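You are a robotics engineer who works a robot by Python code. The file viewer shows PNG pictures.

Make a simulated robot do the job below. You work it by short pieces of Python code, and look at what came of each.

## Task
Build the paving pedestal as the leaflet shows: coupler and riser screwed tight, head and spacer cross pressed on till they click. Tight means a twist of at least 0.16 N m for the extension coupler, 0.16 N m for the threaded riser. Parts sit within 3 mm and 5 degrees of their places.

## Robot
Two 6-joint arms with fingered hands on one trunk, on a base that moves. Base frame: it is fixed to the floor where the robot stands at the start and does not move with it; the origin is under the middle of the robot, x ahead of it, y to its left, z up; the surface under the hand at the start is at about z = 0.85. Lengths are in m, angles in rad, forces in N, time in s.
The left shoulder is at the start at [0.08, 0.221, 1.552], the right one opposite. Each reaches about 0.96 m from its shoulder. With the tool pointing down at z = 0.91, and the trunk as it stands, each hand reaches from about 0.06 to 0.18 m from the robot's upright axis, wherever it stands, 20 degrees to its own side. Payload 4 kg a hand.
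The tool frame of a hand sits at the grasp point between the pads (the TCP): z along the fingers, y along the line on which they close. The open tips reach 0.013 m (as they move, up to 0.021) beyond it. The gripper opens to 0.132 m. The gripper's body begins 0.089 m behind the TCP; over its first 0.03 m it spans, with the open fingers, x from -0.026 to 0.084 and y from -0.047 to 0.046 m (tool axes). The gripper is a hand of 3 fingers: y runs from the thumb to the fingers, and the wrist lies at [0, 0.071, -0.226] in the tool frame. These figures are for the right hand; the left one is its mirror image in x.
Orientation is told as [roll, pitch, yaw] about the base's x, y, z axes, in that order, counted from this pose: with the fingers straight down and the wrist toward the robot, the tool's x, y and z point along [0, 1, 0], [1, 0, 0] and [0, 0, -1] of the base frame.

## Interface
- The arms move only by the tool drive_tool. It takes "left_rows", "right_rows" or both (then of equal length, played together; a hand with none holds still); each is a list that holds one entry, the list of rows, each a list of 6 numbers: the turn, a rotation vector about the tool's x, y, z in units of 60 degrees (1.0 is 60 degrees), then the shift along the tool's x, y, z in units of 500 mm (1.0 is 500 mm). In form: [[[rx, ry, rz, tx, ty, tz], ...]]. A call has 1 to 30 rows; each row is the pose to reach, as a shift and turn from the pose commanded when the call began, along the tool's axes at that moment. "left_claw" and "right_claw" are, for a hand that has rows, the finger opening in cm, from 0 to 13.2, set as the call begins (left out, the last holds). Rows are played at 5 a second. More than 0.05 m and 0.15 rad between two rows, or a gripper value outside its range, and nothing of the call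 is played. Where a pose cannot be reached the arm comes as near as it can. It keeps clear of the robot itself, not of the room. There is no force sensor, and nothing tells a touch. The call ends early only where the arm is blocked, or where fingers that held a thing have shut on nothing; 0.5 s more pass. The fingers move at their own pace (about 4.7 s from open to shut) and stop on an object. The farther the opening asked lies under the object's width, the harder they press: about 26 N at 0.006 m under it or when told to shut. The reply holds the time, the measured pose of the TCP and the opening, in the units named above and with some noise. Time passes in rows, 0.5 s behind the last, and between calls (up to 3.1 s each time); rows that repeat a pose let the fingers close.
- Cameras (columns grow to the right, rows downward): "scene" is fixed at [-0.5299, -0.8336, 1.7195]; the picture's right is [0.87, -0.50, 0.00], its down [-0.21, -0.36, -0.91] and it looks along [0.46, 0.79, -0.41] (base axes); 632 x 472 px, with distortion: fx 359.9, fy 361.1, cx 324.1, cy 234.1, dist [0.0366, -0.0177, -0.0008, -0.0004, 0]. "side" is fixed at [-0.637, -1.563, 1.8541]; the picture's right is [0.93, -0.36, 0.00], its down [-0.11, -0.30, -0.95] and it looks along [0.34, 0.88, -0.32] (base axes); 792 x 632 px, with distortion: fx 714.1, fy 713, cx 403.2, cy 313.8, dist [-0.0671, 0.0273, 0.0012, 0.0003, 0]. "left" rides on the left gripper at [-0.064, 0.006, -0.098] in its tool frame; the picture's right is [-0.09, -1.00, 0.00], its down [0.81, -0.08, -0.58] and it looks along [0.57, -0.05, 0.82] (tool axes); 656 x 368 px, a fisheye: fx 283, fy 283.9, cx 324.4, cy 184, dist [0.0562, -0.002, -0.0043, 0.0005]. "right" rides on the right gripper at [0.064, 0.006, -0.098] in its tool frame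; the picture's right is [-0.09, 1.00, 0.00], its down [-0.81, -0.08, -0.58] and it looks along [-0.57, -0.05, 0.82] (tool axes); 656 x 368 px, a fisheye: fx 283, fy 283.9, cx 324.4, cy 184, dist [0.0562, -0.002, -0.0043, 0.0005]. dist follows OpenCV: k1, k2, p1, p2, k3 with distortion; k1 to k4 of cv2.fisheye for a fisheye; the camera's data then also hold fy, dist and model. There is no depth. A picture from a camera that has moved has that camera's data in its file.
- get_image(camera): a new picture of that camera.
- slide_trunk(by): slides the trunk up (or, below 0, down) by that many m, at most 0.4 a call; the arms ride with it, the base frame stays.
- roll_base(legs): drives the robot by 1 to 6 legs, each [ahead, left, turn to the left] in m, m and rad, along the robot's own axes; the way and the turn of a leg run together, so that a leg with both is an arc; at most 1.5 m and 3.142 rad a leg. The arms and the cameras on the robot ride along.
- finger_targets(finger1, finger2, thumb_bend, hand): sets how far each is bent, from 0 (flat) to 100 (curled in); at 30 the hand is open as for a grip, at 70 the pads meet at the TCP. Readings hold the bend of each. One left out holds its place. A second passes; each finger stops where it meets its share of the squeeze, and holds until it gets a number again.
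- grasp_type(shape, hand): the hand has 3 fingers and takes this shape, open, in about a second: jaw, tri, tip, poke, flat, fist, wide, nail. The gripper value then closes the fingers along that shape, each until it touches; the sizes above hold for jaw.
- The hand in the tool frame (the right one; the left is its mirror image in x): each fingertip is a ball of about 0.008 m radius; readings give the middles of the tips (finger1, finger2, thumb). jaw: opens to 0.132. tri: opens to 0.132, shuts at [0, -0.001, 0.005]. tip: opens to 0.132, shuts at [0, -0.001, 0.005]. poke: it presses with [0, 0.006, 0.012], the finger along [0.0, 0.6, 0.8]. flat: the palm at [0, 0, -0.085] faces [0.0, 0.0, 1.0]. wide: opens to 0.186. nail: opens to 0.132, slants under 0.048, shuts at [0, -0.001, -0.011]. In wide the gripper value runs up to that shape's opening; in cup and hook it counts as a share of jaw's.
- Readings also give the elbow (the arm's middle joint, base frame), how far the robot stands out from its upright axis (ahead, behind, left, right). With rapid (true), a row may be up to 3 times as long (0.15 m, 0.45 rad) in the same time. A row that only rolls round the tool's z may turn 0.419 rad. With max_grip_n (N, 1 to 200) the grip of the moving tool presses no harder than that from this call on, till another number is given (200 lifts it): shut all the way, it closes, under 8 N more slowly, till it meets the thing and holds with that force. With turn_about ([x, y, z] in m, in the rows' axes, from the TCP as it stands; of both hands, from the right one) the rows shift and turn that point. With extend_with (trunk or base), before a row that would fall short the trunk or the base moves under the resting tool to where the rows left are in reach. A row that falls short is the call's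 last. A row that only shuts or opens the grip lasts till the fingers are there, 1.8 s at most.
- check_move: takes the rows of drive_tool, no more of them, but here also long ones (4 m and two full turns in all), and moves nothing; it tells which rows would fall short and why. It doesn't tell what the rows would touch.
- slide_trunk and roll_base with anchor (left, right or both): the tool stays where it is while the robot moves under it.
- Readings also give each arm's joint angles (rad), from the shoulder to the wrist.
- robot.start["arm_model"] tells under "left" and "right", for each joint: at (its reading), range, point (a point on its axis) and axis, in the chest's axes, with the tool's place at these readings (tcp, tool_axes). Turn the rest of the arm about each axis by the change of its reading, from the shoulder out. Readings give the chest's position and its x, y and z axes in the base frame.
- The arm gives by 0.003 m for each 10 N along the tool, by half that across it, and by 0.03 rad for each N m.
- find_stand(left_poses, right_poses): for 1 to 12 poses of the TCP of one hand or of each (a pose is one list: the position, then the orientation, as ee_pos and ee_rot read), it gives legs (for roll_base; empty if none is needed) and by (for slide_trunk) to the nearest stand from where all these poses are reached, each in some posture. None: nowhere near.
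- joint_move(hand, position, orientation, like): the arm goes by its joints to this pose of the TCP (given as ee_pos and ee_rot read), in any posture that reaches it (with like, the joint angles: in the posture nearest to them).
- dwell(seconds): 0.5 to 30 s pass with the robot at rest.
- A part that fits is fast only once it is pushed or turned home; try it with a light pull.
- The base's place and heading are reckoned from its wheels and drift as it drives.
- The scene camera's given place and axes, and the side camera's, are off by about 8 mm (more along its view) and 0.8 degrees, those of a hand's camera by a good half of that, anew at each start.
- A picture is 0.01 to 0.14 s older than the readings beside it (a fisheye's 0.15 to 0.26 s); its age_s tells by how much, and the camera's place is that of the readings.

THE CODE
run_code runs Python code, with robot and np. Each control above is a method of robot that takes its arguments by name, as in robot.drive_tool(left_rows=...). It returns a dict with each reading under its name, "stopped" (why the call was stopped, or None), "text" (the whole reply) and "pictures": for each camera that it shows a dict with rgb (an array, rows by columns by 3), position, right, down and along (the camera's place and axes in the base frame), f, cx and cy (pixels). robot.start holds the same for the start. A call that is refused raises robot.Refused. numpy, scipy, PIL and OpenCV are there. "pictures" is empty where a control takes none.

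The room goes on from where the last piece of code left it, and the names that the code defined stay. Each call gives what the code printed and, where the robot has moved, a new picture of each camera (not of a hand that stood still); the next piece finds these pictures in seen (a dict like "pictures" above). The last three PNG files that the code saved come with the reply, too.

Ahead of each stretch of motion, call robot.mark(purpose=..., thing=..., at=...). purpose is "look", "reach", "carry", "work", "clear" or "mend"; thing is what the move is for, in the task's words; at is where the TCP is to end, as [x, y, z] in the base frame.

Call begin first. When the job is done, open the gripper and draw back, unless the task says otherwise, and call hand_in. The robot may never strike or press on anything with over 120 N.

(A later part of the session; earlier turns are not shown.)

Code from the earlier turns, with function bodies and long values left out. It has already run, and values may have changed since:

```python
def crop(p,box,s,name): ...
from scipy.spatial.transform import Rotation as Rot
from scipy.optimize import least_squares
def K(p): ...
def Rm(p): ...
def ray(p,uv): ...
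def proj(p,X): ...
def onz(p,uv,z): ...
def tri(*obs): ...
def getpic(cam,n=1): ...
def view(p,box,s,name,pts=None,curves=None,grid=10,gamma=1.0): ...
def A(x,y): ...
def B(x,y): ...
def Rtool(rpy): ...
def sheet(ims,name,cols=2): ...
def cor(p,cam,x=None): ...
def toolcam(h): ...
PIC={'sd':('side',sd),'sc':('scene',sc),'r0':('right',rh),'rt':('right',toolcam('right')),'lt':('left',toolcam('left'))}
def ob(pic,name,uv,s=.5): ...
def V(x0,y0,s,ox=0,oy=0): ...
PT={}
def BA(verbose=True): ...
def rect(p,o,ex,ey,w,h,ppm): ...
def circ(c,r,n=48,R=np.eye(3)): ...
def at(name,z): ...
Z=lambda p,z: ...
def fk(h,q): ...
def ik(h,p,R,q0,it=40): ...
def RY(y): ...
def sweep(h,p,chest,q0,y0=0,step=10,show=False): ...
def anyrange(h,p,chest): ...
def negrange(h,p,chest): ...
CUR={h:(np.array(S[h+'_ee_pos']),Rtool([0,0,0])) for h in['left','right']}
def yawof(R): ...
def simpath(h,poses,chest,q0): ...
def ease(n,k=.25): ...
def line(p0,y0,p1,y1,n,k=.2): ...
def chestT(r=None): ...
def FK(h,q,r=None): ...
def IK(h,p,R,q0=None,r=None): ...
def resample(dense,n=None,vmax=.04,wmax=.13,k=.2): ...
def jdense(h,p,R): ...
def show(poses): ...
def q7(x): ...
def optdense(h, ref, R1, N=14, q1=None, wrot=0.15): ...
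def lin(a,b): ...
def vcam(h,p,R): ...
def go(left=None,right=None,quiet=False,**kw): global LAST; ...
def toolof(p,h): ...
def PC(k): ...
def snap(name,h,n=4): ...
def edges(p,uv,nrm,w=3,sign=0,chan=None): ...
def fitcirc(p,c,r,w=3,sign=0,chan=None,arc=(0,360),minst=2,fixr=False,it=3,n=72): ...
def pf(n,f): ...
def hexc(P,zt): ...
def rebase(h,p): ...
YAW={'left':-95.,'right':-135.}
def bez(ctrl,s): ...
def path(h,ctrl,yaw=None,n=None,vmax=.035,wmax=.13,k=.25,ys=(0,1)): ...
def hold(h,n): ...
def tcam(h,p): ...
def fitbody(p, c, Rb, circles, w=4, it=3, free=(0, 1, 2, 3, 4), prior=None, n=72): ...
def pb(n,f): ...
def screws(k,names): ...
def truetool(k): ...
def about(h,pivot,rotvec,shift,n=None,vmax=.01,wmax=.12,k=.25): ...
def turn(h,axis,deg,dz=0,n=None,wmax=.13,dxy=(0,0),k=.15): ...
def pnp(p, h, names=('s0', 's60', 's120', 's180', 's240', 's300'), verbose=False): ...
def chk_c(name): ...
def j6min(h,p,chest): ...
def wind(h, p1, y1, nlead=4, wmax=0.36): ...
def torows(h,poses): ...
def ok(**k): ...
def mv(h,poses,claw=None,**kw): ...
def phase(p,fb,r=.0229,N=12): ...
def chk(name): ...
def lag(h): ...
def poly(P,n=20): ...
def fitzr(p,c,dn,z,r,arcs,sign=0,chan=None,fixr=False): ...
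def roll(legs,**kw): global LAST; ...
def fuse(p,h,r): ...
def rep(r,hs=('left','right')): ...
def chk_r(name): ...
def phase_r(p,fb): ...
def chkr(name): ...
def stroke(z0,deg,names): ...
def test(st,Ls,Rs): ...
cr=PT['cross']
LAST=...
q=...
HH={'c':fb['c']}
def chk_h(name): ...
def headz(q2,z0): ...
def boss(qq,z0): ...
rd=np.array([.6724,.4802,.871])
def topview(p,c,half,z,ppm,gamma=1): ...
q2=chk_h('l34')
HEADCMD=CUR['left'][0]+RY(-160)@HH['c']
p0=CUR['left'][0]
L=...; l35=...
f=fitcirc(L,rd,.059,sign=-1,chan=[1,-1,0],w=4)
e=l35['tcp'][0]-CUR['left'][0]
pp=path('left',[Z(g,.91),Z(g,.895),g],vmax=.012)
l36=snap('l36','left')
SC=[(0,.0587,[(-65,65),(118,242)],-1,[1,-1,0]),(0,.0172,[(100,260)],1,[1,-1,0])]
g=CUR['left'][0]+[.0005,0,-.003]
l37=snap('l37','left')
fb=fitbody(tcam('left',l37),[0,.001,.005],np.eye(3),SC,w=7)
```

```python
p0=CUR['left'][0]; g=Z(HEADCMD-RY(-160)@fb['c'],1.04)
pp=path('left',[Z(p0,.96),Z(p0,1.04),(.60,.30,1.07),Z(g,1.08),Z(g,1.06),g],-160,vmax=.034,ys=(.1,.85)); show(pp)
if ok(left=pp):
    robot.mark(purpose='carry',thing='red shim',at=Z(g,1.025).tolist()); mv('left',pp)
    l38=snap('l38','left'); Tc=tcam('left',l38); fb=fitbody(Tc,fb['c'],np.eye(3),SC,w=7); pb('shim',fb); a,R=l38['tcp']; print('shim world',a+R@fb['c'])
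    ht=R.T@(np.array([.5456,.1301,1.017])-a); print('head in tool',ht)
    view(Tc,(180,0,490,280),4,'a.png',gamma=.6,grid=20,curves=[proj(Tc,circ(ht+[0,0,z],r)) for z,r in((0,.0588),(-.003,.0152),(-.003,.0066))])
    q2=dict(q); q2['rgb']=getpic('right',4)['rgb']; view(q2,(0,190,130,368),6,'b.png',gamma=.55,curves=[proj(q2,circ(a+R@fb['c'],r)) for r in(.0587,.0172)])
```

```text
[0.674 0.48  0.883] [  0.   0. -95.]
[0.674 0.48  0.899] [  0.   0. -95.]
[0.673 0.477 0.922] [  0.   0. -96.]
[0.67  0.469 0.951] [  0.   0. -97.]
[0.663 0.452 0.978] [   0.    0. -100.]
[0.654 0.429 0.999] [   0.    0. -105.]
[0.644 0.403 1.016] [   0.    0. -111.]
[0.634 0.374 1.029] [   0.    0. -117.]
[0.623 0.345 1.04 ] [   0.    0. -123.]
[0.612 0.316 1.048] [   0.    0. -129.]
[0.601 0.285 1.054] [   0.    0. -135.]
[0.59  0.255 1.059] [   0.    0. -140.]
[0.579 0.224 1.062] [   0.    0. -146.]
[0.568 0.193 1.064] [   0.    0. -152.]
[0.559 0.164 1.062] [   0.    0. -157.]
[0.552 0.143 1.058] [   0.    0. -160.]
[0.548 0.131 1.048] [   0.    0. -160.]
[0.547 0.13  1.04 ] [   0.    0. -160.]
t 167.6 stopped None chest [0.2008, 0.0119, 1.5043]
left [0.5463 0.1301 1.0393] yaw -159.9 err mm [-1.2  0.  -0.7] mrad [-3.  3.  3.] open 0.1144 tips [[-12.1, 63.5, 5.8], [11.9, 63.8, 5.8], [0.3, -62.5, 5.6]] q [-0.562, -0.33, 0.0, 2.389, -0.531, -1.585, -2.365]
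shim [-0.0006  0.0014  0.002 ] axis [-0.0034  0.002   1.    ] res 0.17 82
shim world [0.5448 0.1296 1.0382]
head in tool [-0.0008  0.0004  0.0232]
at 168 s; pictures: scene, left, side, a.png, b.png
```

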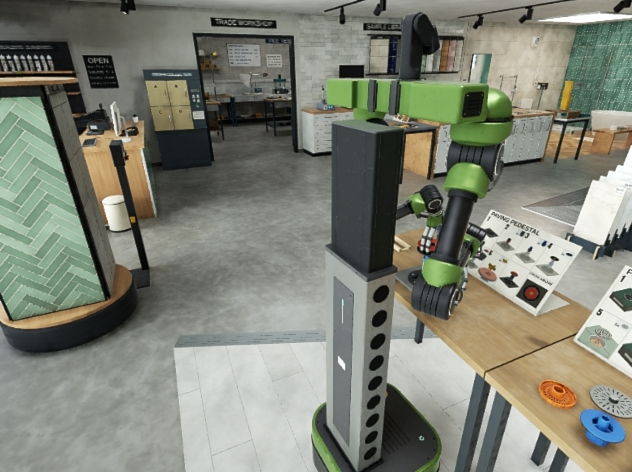

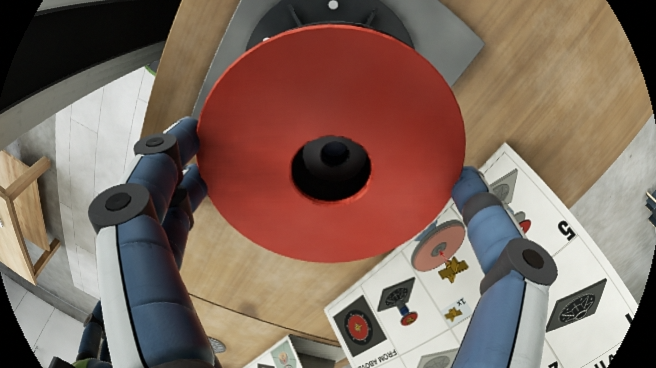

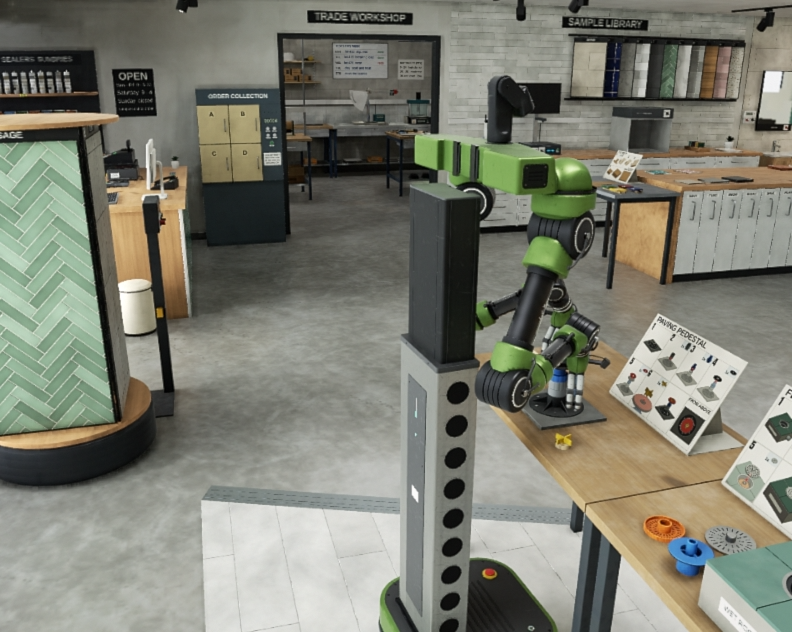

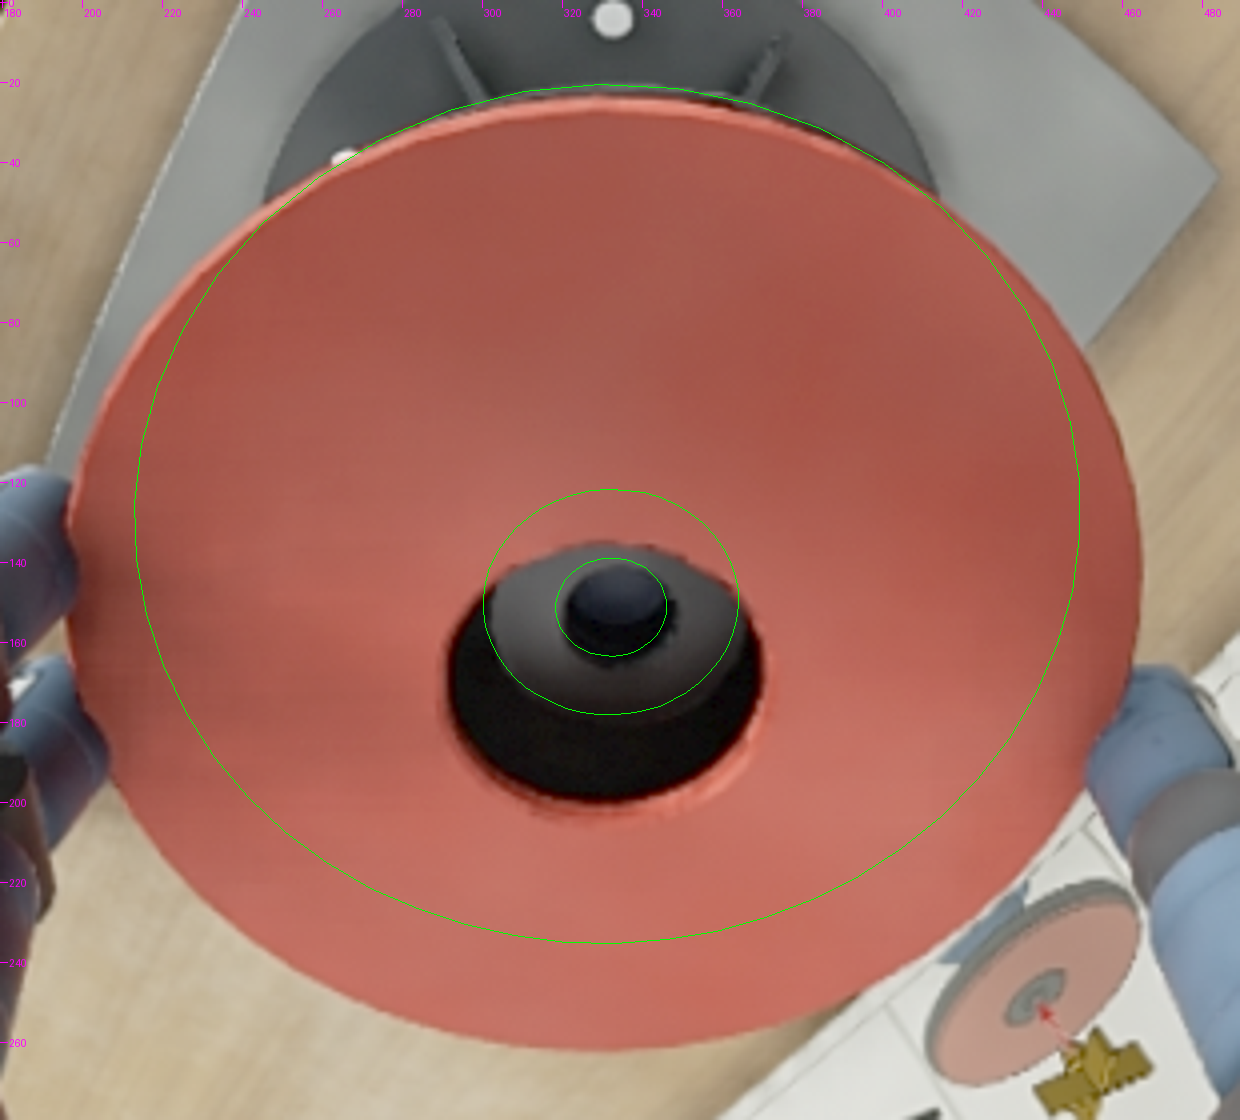

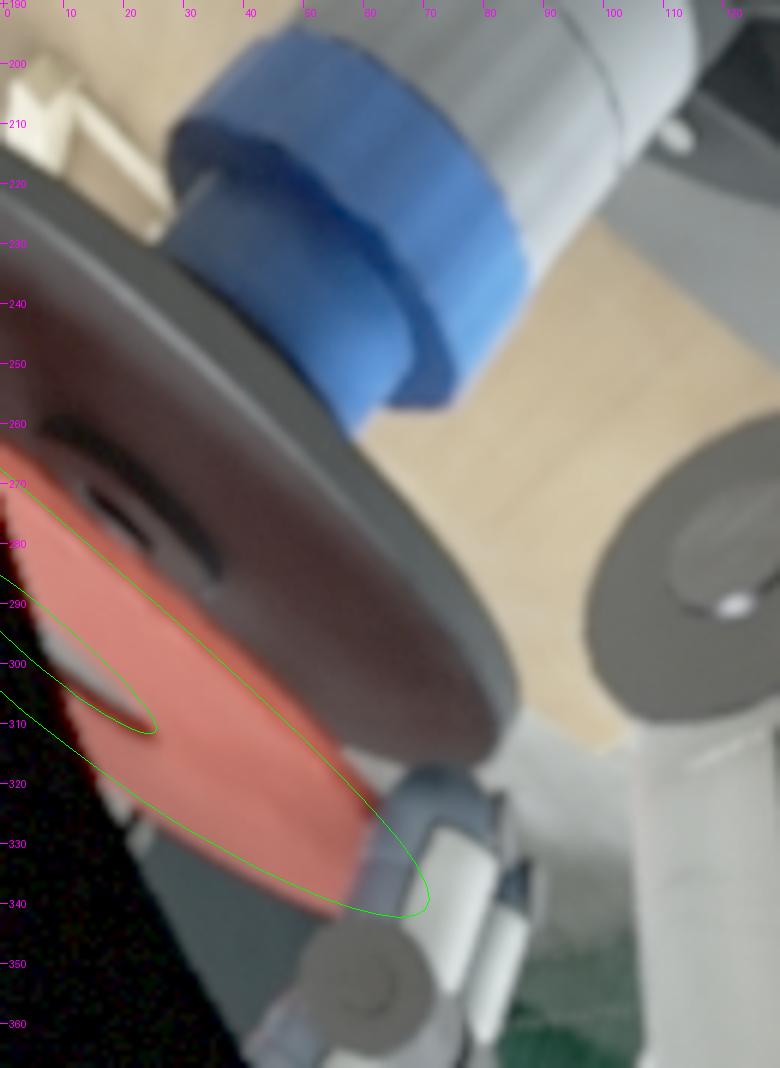

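```python
p0=CUR['left'][0]; d=RY(-160)@[.0008,-.0016,0]; g=p0+d+[0,0,-.018]
mv('left',path('left',[p0+d+[0,0,-.004],g],vmax=.005))
def chk_s(name,c):
    p=snap(name,'left'); Tc=tcam('left',p); fb=fitbody(Tc,c,np.eye(3),SC,w=7); pb('shim',fb); a,R=p['tcp']; print('shim world',a+R@fb['c'],'tcp',a)
    q2=dict(q); q2['rgb']=getpic('right',4)['rgb']; sheet([view(Tc,(260,100,400,250),5,None,gamma=.6),view(q2,(0,190,130,368),5,None,gamma=.55)],'a.png'); return fb
fb=chk_s('l39',fb['c'])
```

```text
t 168.9 stopped None chest [0.2003, 0.0117, 1.5044]
left [0.5481 0.1285 1.0239] yaw -160.0 err mm [-1.1 -1.4  1.9] mrad [-8.  7.  1.] open 0.1137 tips [[-12.1, 63.5, 5.8], [11.9, 63.8, 5.8], [0.3, -62.5, 5.6]] q [-0.557, -0.34, 0.0, 2.349, -0.524, -1.541, -2.342]
shim [-0.0006  0.0017  0.0019] axis [-0.0036 -0.0002  1.    ] res 0.15 82
shim world [0.5464 0.1289 1.0223] tcp [0.5482 0.1289 1.0241]
at 169 s; pictures: scene, left, side, a.png
```

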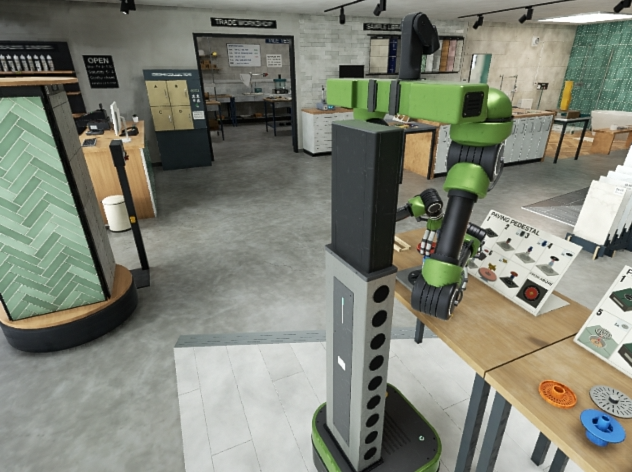

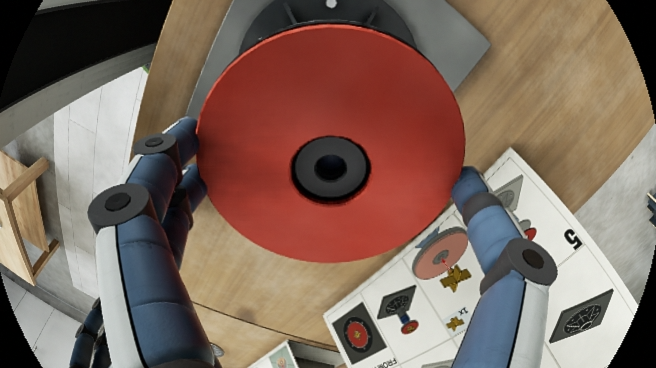

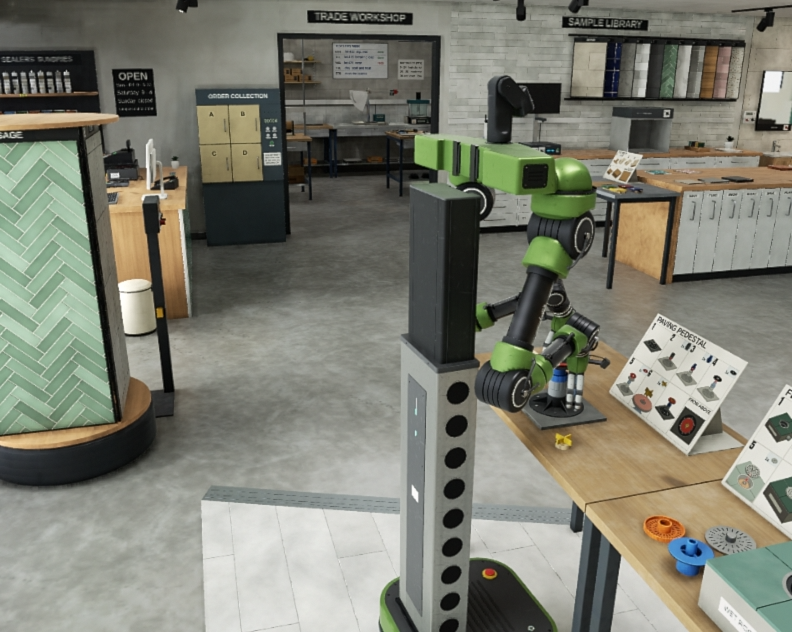

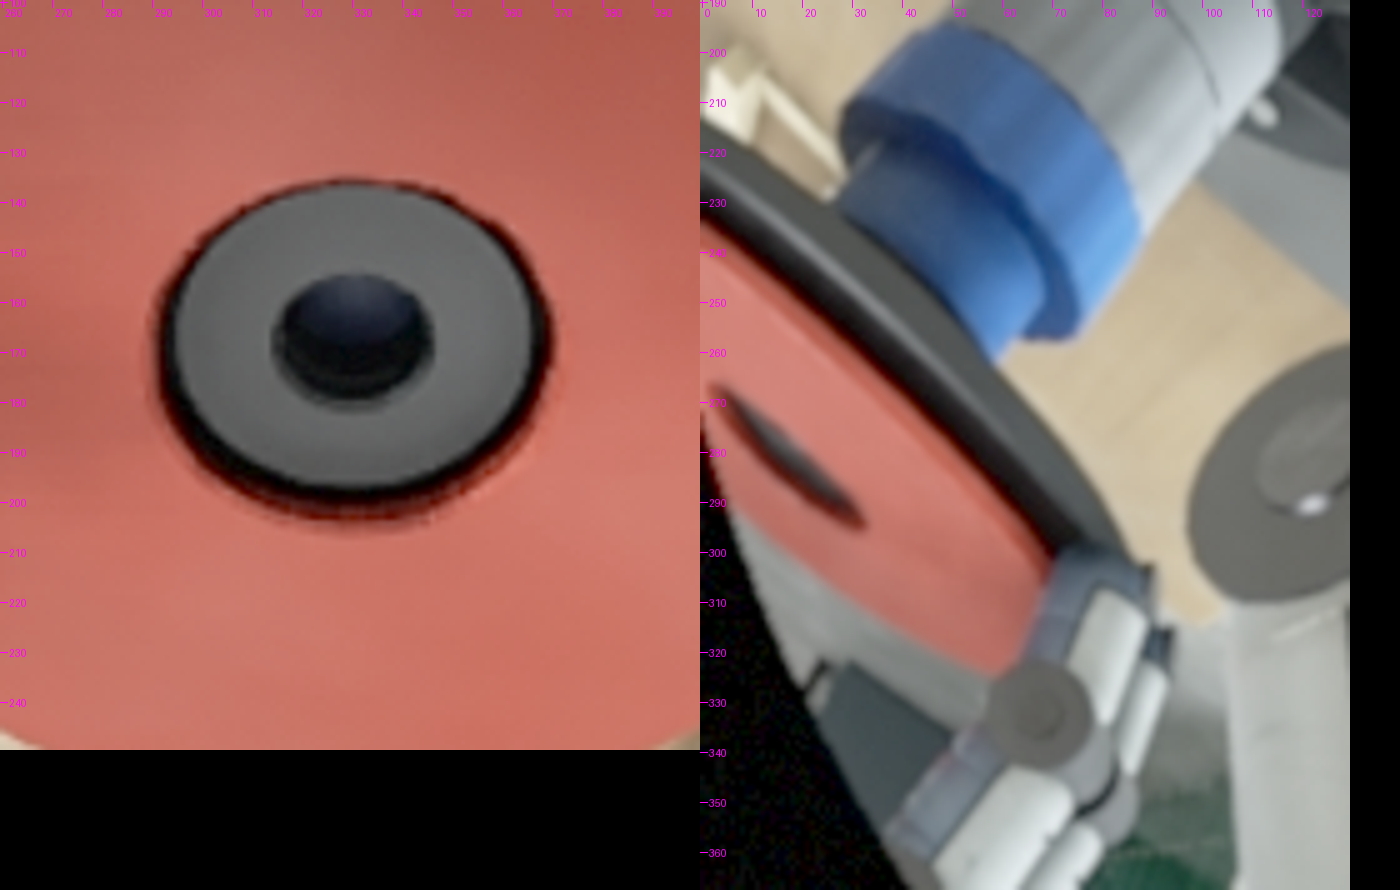

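```python
robot.mark(purpose='clear',thing='red shim',at=CUR['left'][0].tolist())
mv('left',hold('left',1),claw=12.8)
fb=chk_s('l40',fb['c']+[0,0,.001])
```

```text
t 169.9 stopped None chest [0.2008, 0.012, 1.5042]
left [0.5477 0.13   1.0216] yaw -159.8 err mm [-1.5  0.1 -0.4] mrad [-3.  3.  4.] open 0.1283 tips [[-12.3, 72.1, 5.8], [12.4, 71.2, 5.8], [0.2, -72.2, 4.4]] q [-0.56, -0.346, 0.0, 2.344, -0.529, -1.532, -2.337]
shim [-0.0003  0.0019  0.0035] axis [-0.005  -0.0092  0.9999] res 0.14 82
shim world [0.5458 0.1296 1.0184] tcp [0.5477 0.1299 1.0219]
at 170 s; pictures: scene, left, side, a.png
```

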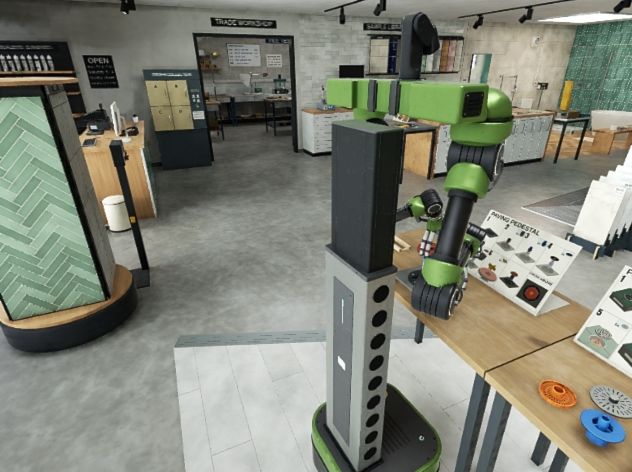

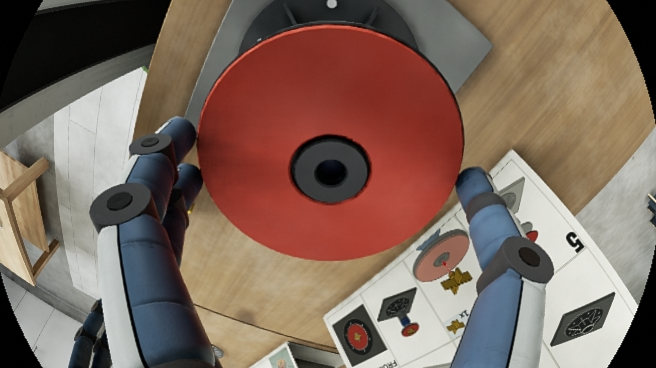

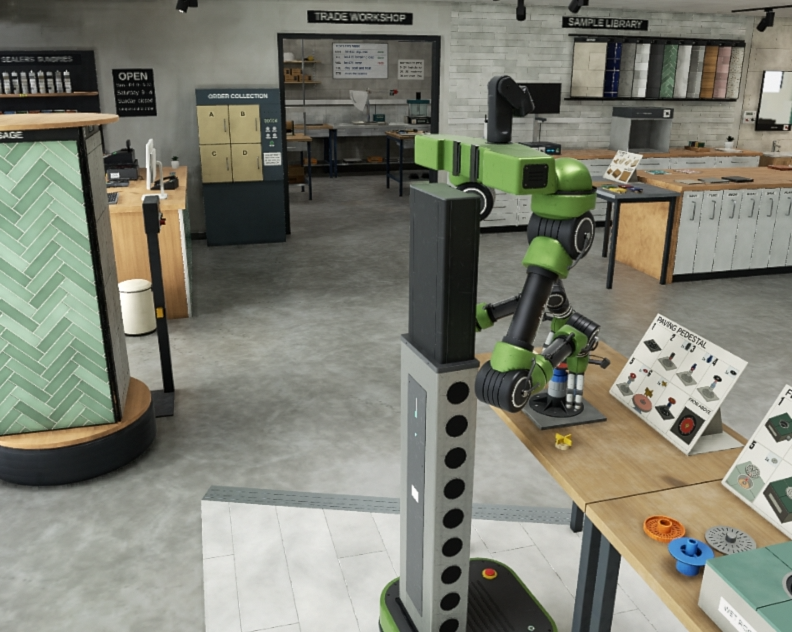

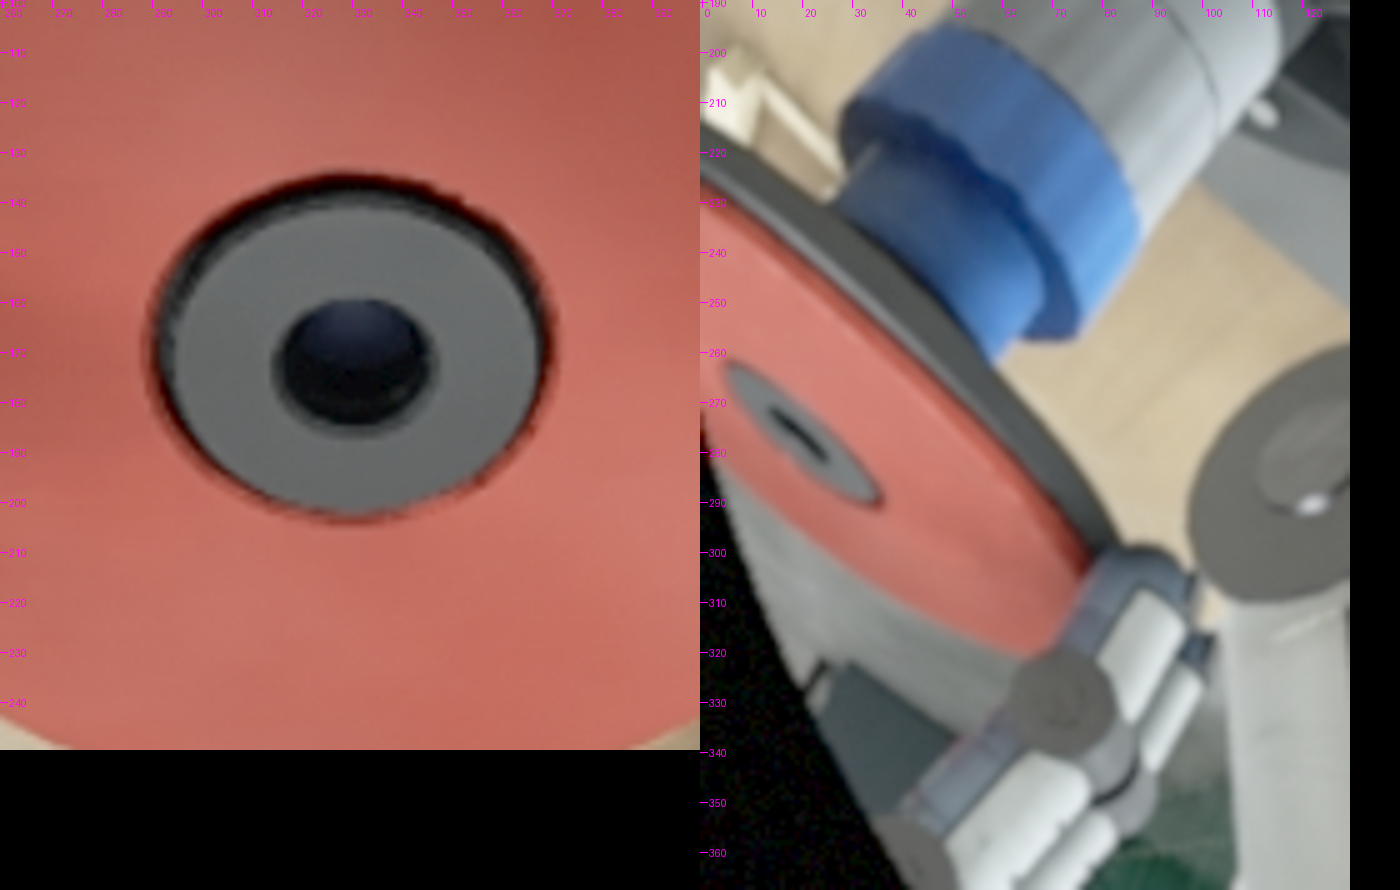

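```python
def crossmodel(c,ang,Lh=.0285,w=.002,hh=.015,R=np.eye(3)):
    P=[]
    for k in range(4):
        Q=Rot.from_euler('z',ang+90*k,degrees=True).as_matrix(); P+=[Q@[w,-w,0],Q@[Lh,-w,0],Q@[Lh,w,0]]
    P=np.array(P+[P[0]]); return [np.array(c)+P@R.T,np.array(c)+(P-[0,0,hh])@R.T]
r17=snap('r17','right',6); o=pnp(r17,'right'); q=o[4]; print(o[0],r17['tcp'][0],CUR['right'][0])
M=crossmodel(cr,14)+[circ(Z(cr,.8625),.02),circ(Z(cr,.8645),.011)]
def cv_(p,s,hw):
    u,v=proj(p,Z(cr,.87))[0].astype(int); return view(p,(max(u-hw,0),v-hw,max(u-hw,0)+2*hw,v+hw),s,None,curves=[proj(p,m) for m in M])
l12c=pnp(PIC['l12'][1],'left')[4]
sheet([cv_(q,7.5,42),cv_(PC('r2'),7,45),cv_(l12c,7.5,42),cv_(PC('r0'),10,31)],'a.png')
for p,y in[((.65,.34,1.05),-148),((.68,.32,1.05),-150),((.70,.30,1.06),-155),((.60,.35,1.07),-148),((.72,.30,1.05),-150)]:
    c=vcam('left',p,RY(y)); print(p,y,proj(c,[(.546,.129,1.018),(.546,.129,1.04)]).round().tolist(),IK('left',p,RY(y))[1]<1e-3)
```

```text
[ 0.4491 -0.0893  1.0003] [ 0.4485 -0.0877  1.0006] [ 0.45  -0.088  1.   ]
(0.65, 0.34, 1.05) -148 [[95.0, 254.0], [83.0, 272.0]] True
(0.68, 0.32, 1.05) -150 [[75.0, 232.0], [61.0, 250.0]] True
(0.7, 0.3, 1.06) -155 [[77.0, 217.0], [63.0, 234.0]] True
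(0.6, 0.35, 1.07) -148 [[148.0, 268.0], [139.0, 286.0]] True
(0.72, 0.3, 1.05) -150 [[39.0, 195.0], [23.0, 211.0]] True
at 170 s; pictures: a.png
```

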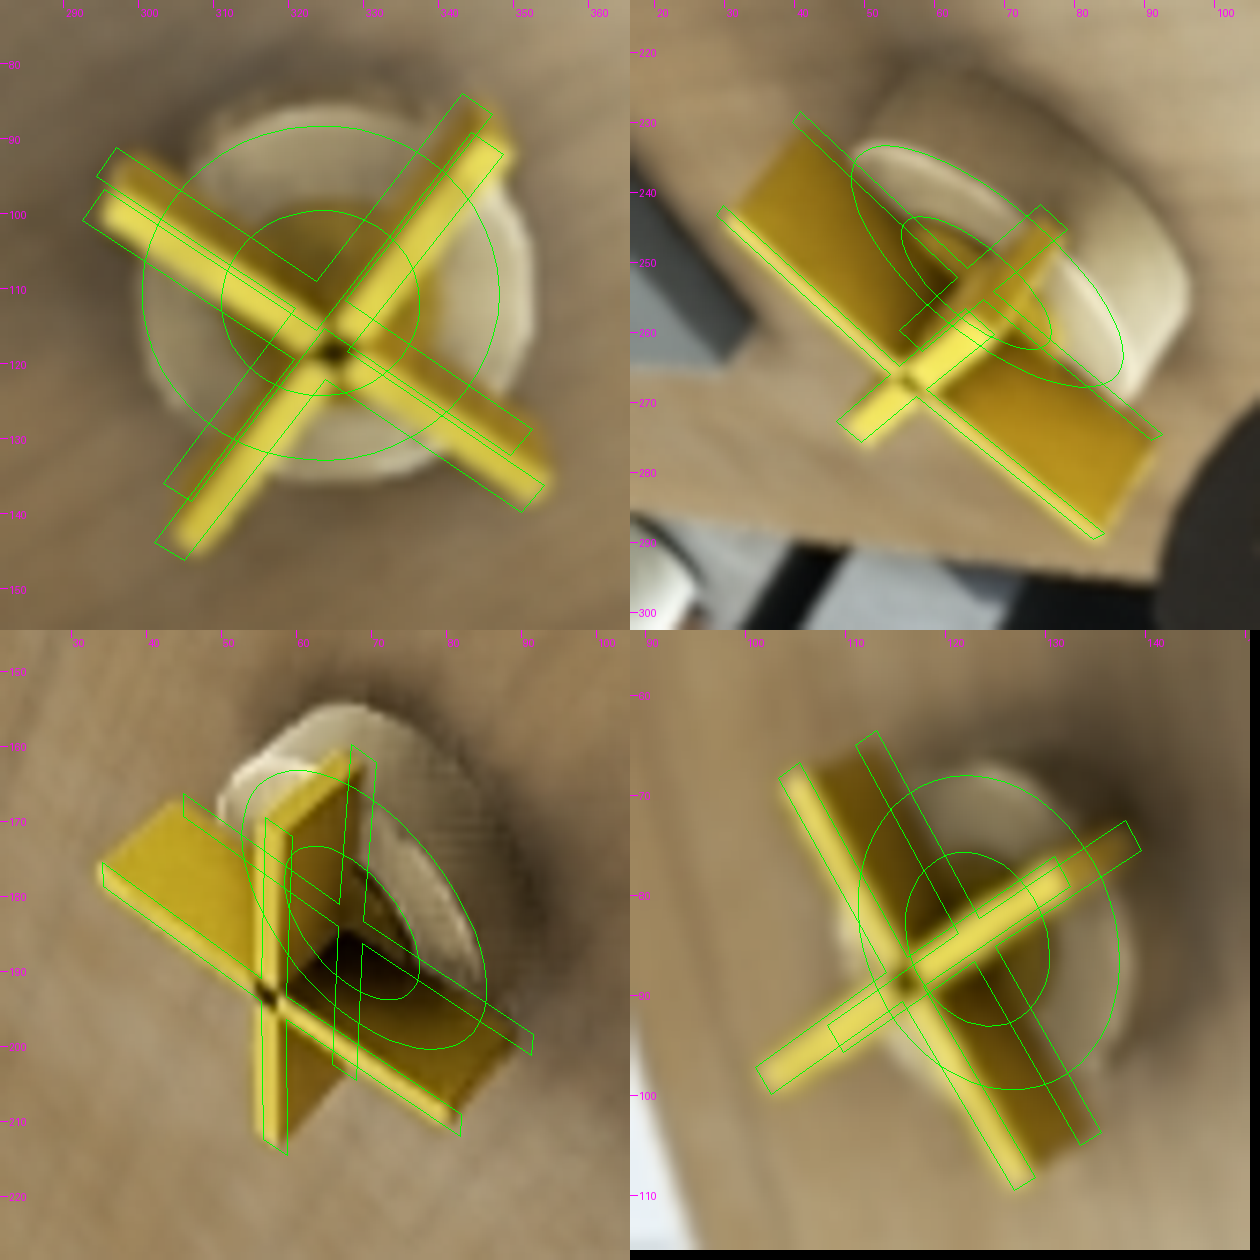

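```python
def fitcross(p,c,ang,R=np.eye(3),free=(0,1,3),Lh=.028,w=4):
    # top-face edges of the four arms; body z points up along R[:,2]
    X=[];N=[]
    for k in range(4):
        Q=Rot.from_euler('z',90*k,degrees=True).as_matrix()
        for s in np.linspace(.008,.026,8): X+=[Q@[s,.002,0],Q@[s,-.002,0]]; N+=[Q@[0,1,0],Q@[0,-1,0]]
        for s in(-.0008,0,.0008): X.append(Q@[Lh,s,0]); N.append(Q@[1,0,0])
    X,N=np.array(X),np.array(N); Tn=np.cross([0,0,1],N); x=np.zeros(6); free=list(free)
    RR=lambda x:R@Rot.from_rotvec([x[4],x[5],0]).as_matrix()@Rot.from_euler('z',np.radians(ang)+x[3]).as_matrix()
    W=lambda x,Y:np.array(c)+x[:3]+Y@RR(x).T
    for k in range(4):
        uv=proj(p,W(x,X)); tg=proj(p,W(x,X+1e-4*Tn))-uv; nr=np.c_[tg[:,1],-tg[:,0]]; nr/=np.linalg.norm(nr,axis=1)[:,None]; nr*=np.sign(np.sum(nr*(proj(p,W(x,X+2e-4*N))-uv),1))[:,None]
        e,st=edges(p,uv,nr,w if k<2 else 2,-1,[.3,.7,-.5]); m=st>3
        def f(y): xx=x.copy(); xx[free]=y; return np.sum((proj(p,W(xx,X[m]))-e[m])*nr[m],1)
        s=least_squares(f,x[free],loss='soft_l1',f_scale=1,x_scale=np.array([.001]*3+[.03]*3)[free]); x[free]=s.x
    return dict(c=np.array(c)+x[:3],ang=ang+np.degrees(x[3]),R=RR(x),e=e[m],res=np.median(np.abs(s.fun)))
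def pc(n,f): print(n,f['c'],'ang %.1f'%f['ang'],'up',f['R'][:,2],'res %.2f'%f['res'],len(f['e']))
fc=fitcross(q,cr,14); pc('cross',fc)
rebase('right',o[0]); yc=fc['ang']-135; g=Z(fc['c']-RY(yc)@[0,-.0063,0],.8805)
p0=CUR['left'][0]; gl=np.array([.685,.32,1.05])
pl=path('left',[Z(p0,1.06),Z(p0,1.075),(.6,.2,1.06),gl],-150,vmax=.03); pr=path('right',[Z(g,.96),Z(g,.92),g],yc,n=len(pl)); print(len(pl))
if ok(left=pl,right=pr):
    robot.mark(purpose='reach',thing='spacer cross',at=g.tolist()); go(pl,pr,left_claw=13.2,right_claw=4.0); YAW.update(left=-150.,right=yc)
    r18=snap('r18','right'); Tc=tcam('right',r18); UP=np.diag([1.,-1,-1])
    fx=fitcross(Tc,[0,-.0063,.001],45,UP,(0,1,2,3),w=5); pc('in tool',fx)
    view(Tc,(210,90,430,270),5,'a.png',pts=fx['e'])
```

```text
cross [ 0.4343 -0.0808  0.8795] ang 14.2 up [0. 0. 1.] res 0.17 76
11
t 172.6 stopped None chest [0.2016, 0.0107, 1.5063]
left [0.6835 0.3208 1.0496] yaw -149.9 err mm [-1.5  0.8 -0.4] mrad [-2. -1.  2.] open 0.1322 tips [[-12.1, 73.5, 6.1], [12.6, 74.3, 5.3], [-0.1, -74.8, 4.7]] q [0.157, -0.016, 0.0, 2.135, -0.234, -1.457, -2.824]
right [ 0.4307 -0.0858  0.8788] yaw -120.7 err mm [-0.4  0.4 -1.7] mrad [5. 3. 1.] open 0.0411 tips [[11.2, 28.2, 4.1], [-11.7, 28.4, 4.6], [0.3, -28.7, 3.8]] q [-0.499, -0.675, 0.0, 2.11, 0.456, -0.86, 2.409]
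in tool [-0.     -0.0057  0.0011] ang 44.7 up [ 0.  0. -1.] res 0.13 76
at 173 s; pictures: scene, right, left, side, a.png
```

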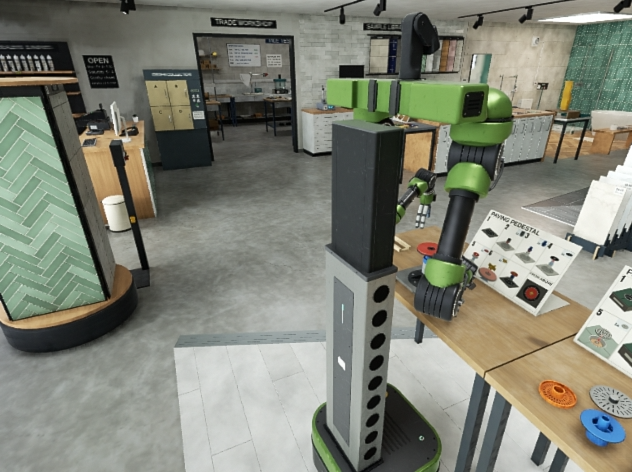

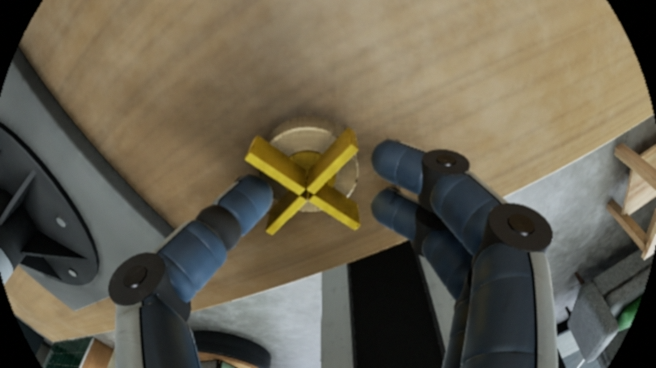

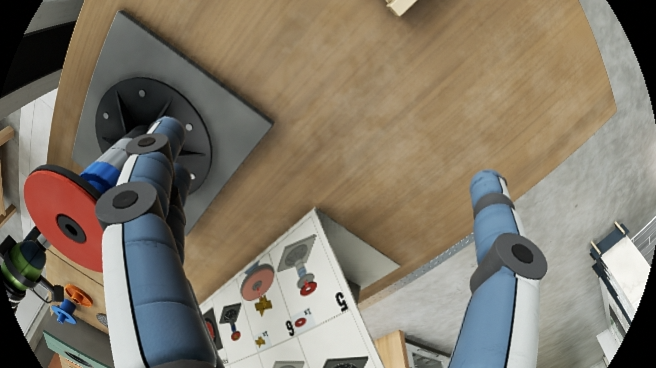

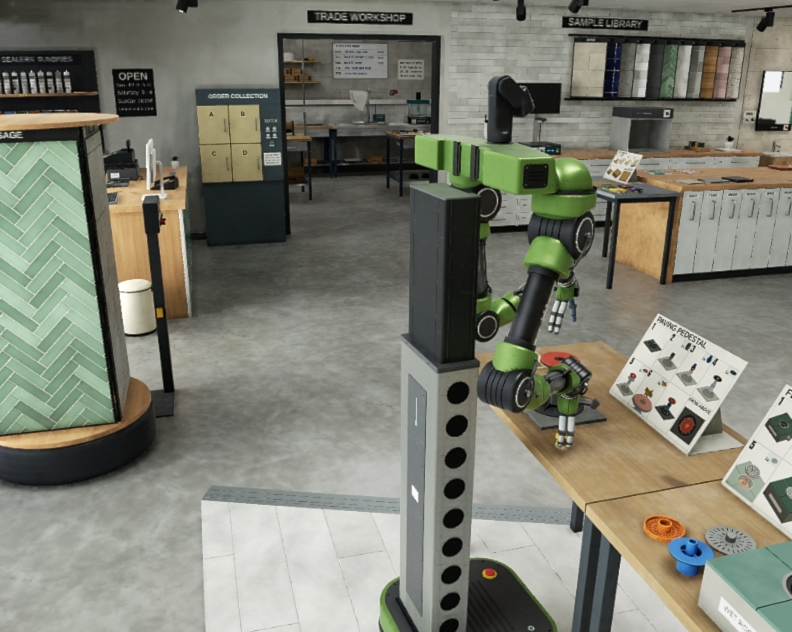

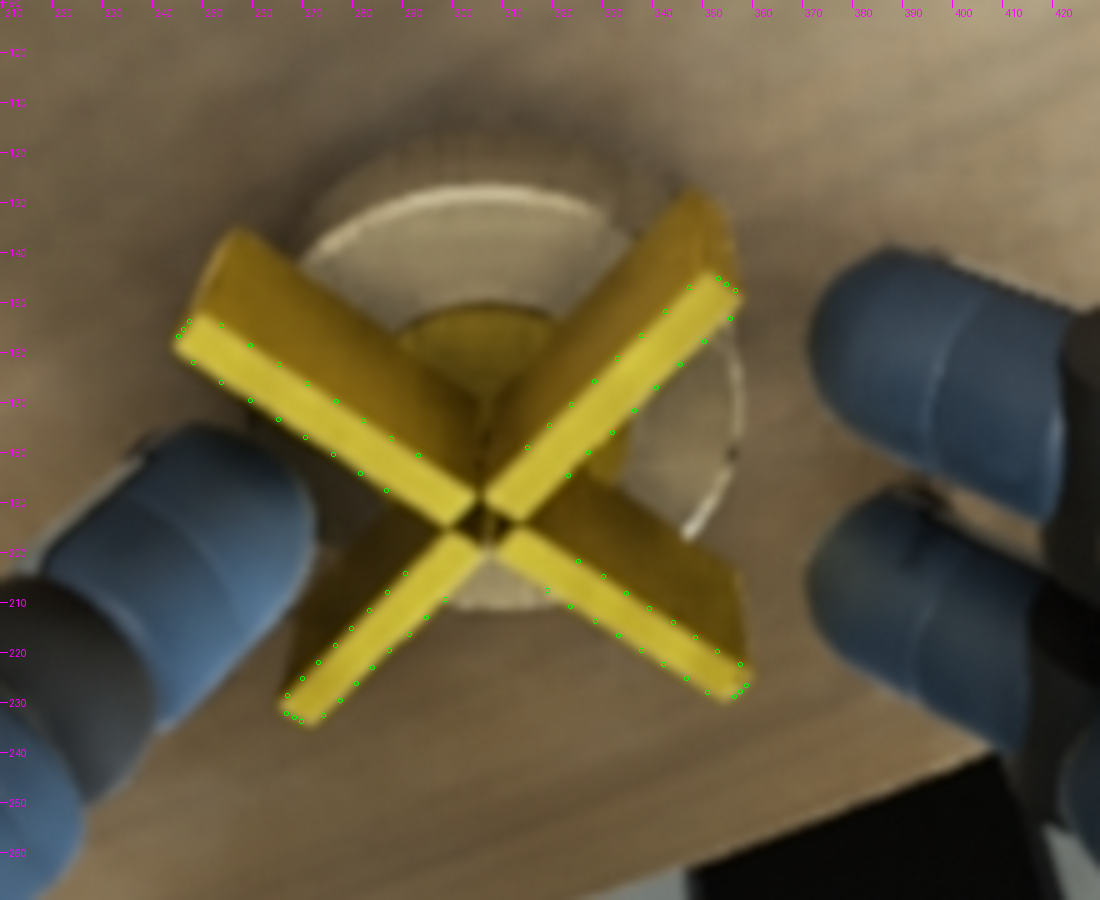

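```python
mv('right',[(CUR['right'][0]-[0,0,.0007],CUR['right'][1])]*4,claw=1.4,max_grip_n=10)
r19=snap('r19','right'); Tc=tcam('right',r19)
fx=fitcross(Tc,fx['c']-[0,0,.002],45,UP,(0,1,2,3,4,5),w=6); pc('in tool',fx)
view(Tc,(210,90,430,270),5,'a.png',pts=fx['e'])
```

```text
t 173.9 stopped None chest [0.2017, 0.0107, 1.5063]
right [ 0.4307 -0.0858  0.8788] yaw -120.7 err mm [-0.4  0.4 -1. ] mrad [5. 3. 1.] open 0.0217 tips [[11.4, 16.0, 4.4], [-11.7, 17.2, 4.9], [-0.7, -17.9, 3.1]] q [-0.501, -0.675, 0.0, 2.11, 0.456, -0.86, 2.409]
in tool [ 0.0003 -0.0047 -0.0015] ang 46.0 up [-0.0064  0.0401 -0.9992] res 0.28 76
at 174 s; pictures: scene, right, side, a.png
```

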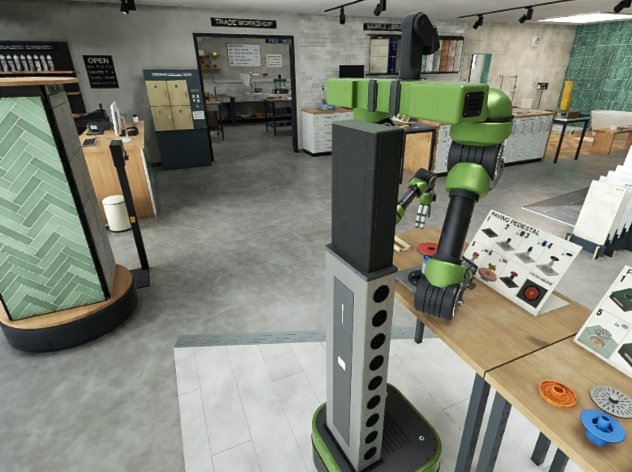

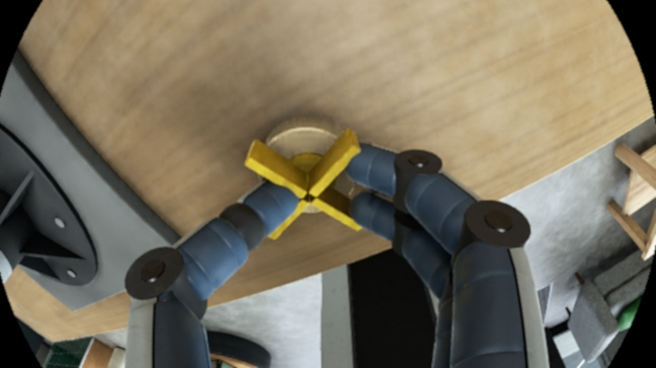

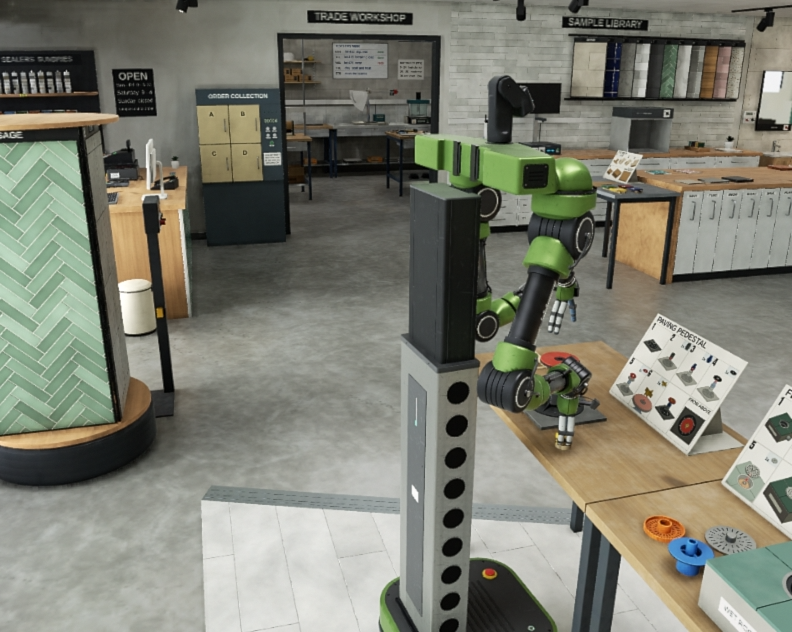

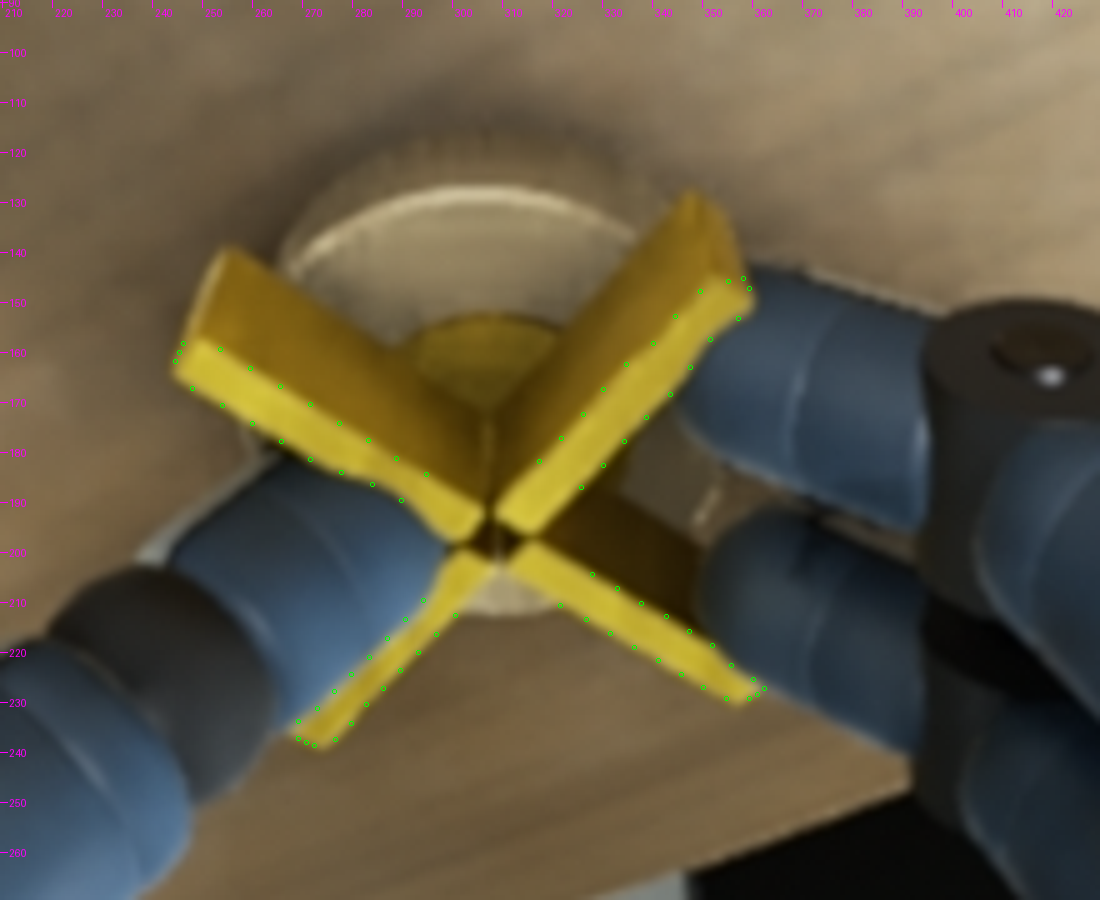

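```python
slabyaw=np.degrees(np.arctan2(*(PT['s0']-PT['s180'])[1::-1])); yt=slabyaw-46; print(slabyaw,yt)
hole=np.array([.5456,.1294,1.018]); pin=fx['c']-.023*fx['R'][:,2]; g=Z(hole-RY(yt)@pin,1.053); p0=CUR['right'][0]; y0=YAW['right']
ctrl=[p0,Z(p0,.93),Z(p0,.98),Z(p0,1.05)+[.01,.02,0],(.51,.06,1.095),Z(g,1.075),g]
D=[(bez(ctrl,s),RY(y0+(yt-y0)*(lambda u:u*u*(3-2*u))(np.clip((s-.2)/.8,0,1)))) for s in np.linspace(0,1,120)]; pp=resample(D,None,.03,.13,.3); show(pp)
if ok(right=pp):
    robot.mark(purpose='carry',thing='spacer cross',at=g.tolist()); mv('right',pp)
    r20=snap('r20','right'); Tc=tcam('right',r20); fx=fitcross(Tc,fx['c'],46,UP,(0,1,2,3,4,5),w=6); pc('in tool',fx)
    a,R=r20['tcp']; ht=R.T@(hole-a); fs=fitbody(Tc,ht,np.eye(3),[(0,.0587,[(-65,65),(140,220)],-1,[1,-1,0])],w=7); pb('shim',fs); print('expected',ht,'pin',fx['c']-.023*fx['R'][:,2])
    l41=snap('l41','left'); oL=pnp(l41,'left'); QL=oL[4] if oL else PC('l41'); print(oL and oL[2:4])
    view(Tc,(170,0,470,280),4,'a.png',pts=np.r_[fx['e'],fs['e']],gamma=.7,curves=[proj(Tc,circ(fs['c'],r)) for r in(.0172,.0066)])
    view(QL,(0,170,120,310),8,'b.png',gamma=.7,curves=[proj(QL,circ(hole,.0066))])
```

```text
-5.537404794355632 -51.53740479435563
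[ 0.431 -0.086  0.887] [   0.    0. -121.]
[ 0.431 -0.086  0.901] [   0.    0. -121.]
[ 0.432 -0.085  0.921] [   0.    0. -121.]
[ 0.434 -0.081  0.947] [   0.    0. -121.]
[ 0.439 -0.071  0.975] [   0.    0. -118.]
[ 0.447 -0.056  1.   ] [   0.    0. -112.]
[ 0.457 -0.037  1.02 ] [   0.    0. -104.]
[ 0.469 -0.017  1.036] [  0.   0. -97.]
[0.48  0.004 1.049] [  0.   0. -89.]
[0.493 0.026 1.059] [  0.   0. -82.]
[0.506 0.05  1.066] [  0.   0. -75.]
[0.519 0.074 1.07 ] [  0.   0. -67.]
[0.532 0.095 1.07 ] [  0.   0. -61.]
[0.541 0.112 1.066] [  0.   0. -56.]
[0.547 0.122 1.06 ] [  0.   0. -52.]
[0.549 0.125 1.053] [  0.   0. -52.]
t 178.4 stopped None chest [0.2023, 0.0129, 1.5058]
right [0.5476 0.1245 1.0526] yaw -51.4 err mm [-1.1 -0.2 -0.4] mrad [ 2. -2.  2.] open 0.0227 tips [[11.7, 16.8, 3.3], [-11.4, 17.1, 4.7], [-0.7, -17.9, 3.1]] q [-0.735, 0.169, 0.0, 1.922, 0.752, -1.922, 1.962]
in tool [ 0.0005 -0.0056 -0.0014] ang 45.6 up [ 0.0212  0.0104 -0.9997] res 0.39 69
shim [-0.0019 -0.0048  0.0358] axis [-0.0038 -0.0039  1.    ] res 0.14 36
expected [ 0.0005 -0.0047  0.0354] pin [ 0.     -0.0058  0.0216]
(['s120', 's180'], np.float64(0.20426972287748416))
at 178 s; pictures: scene, right, side, a.png, b.png
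```

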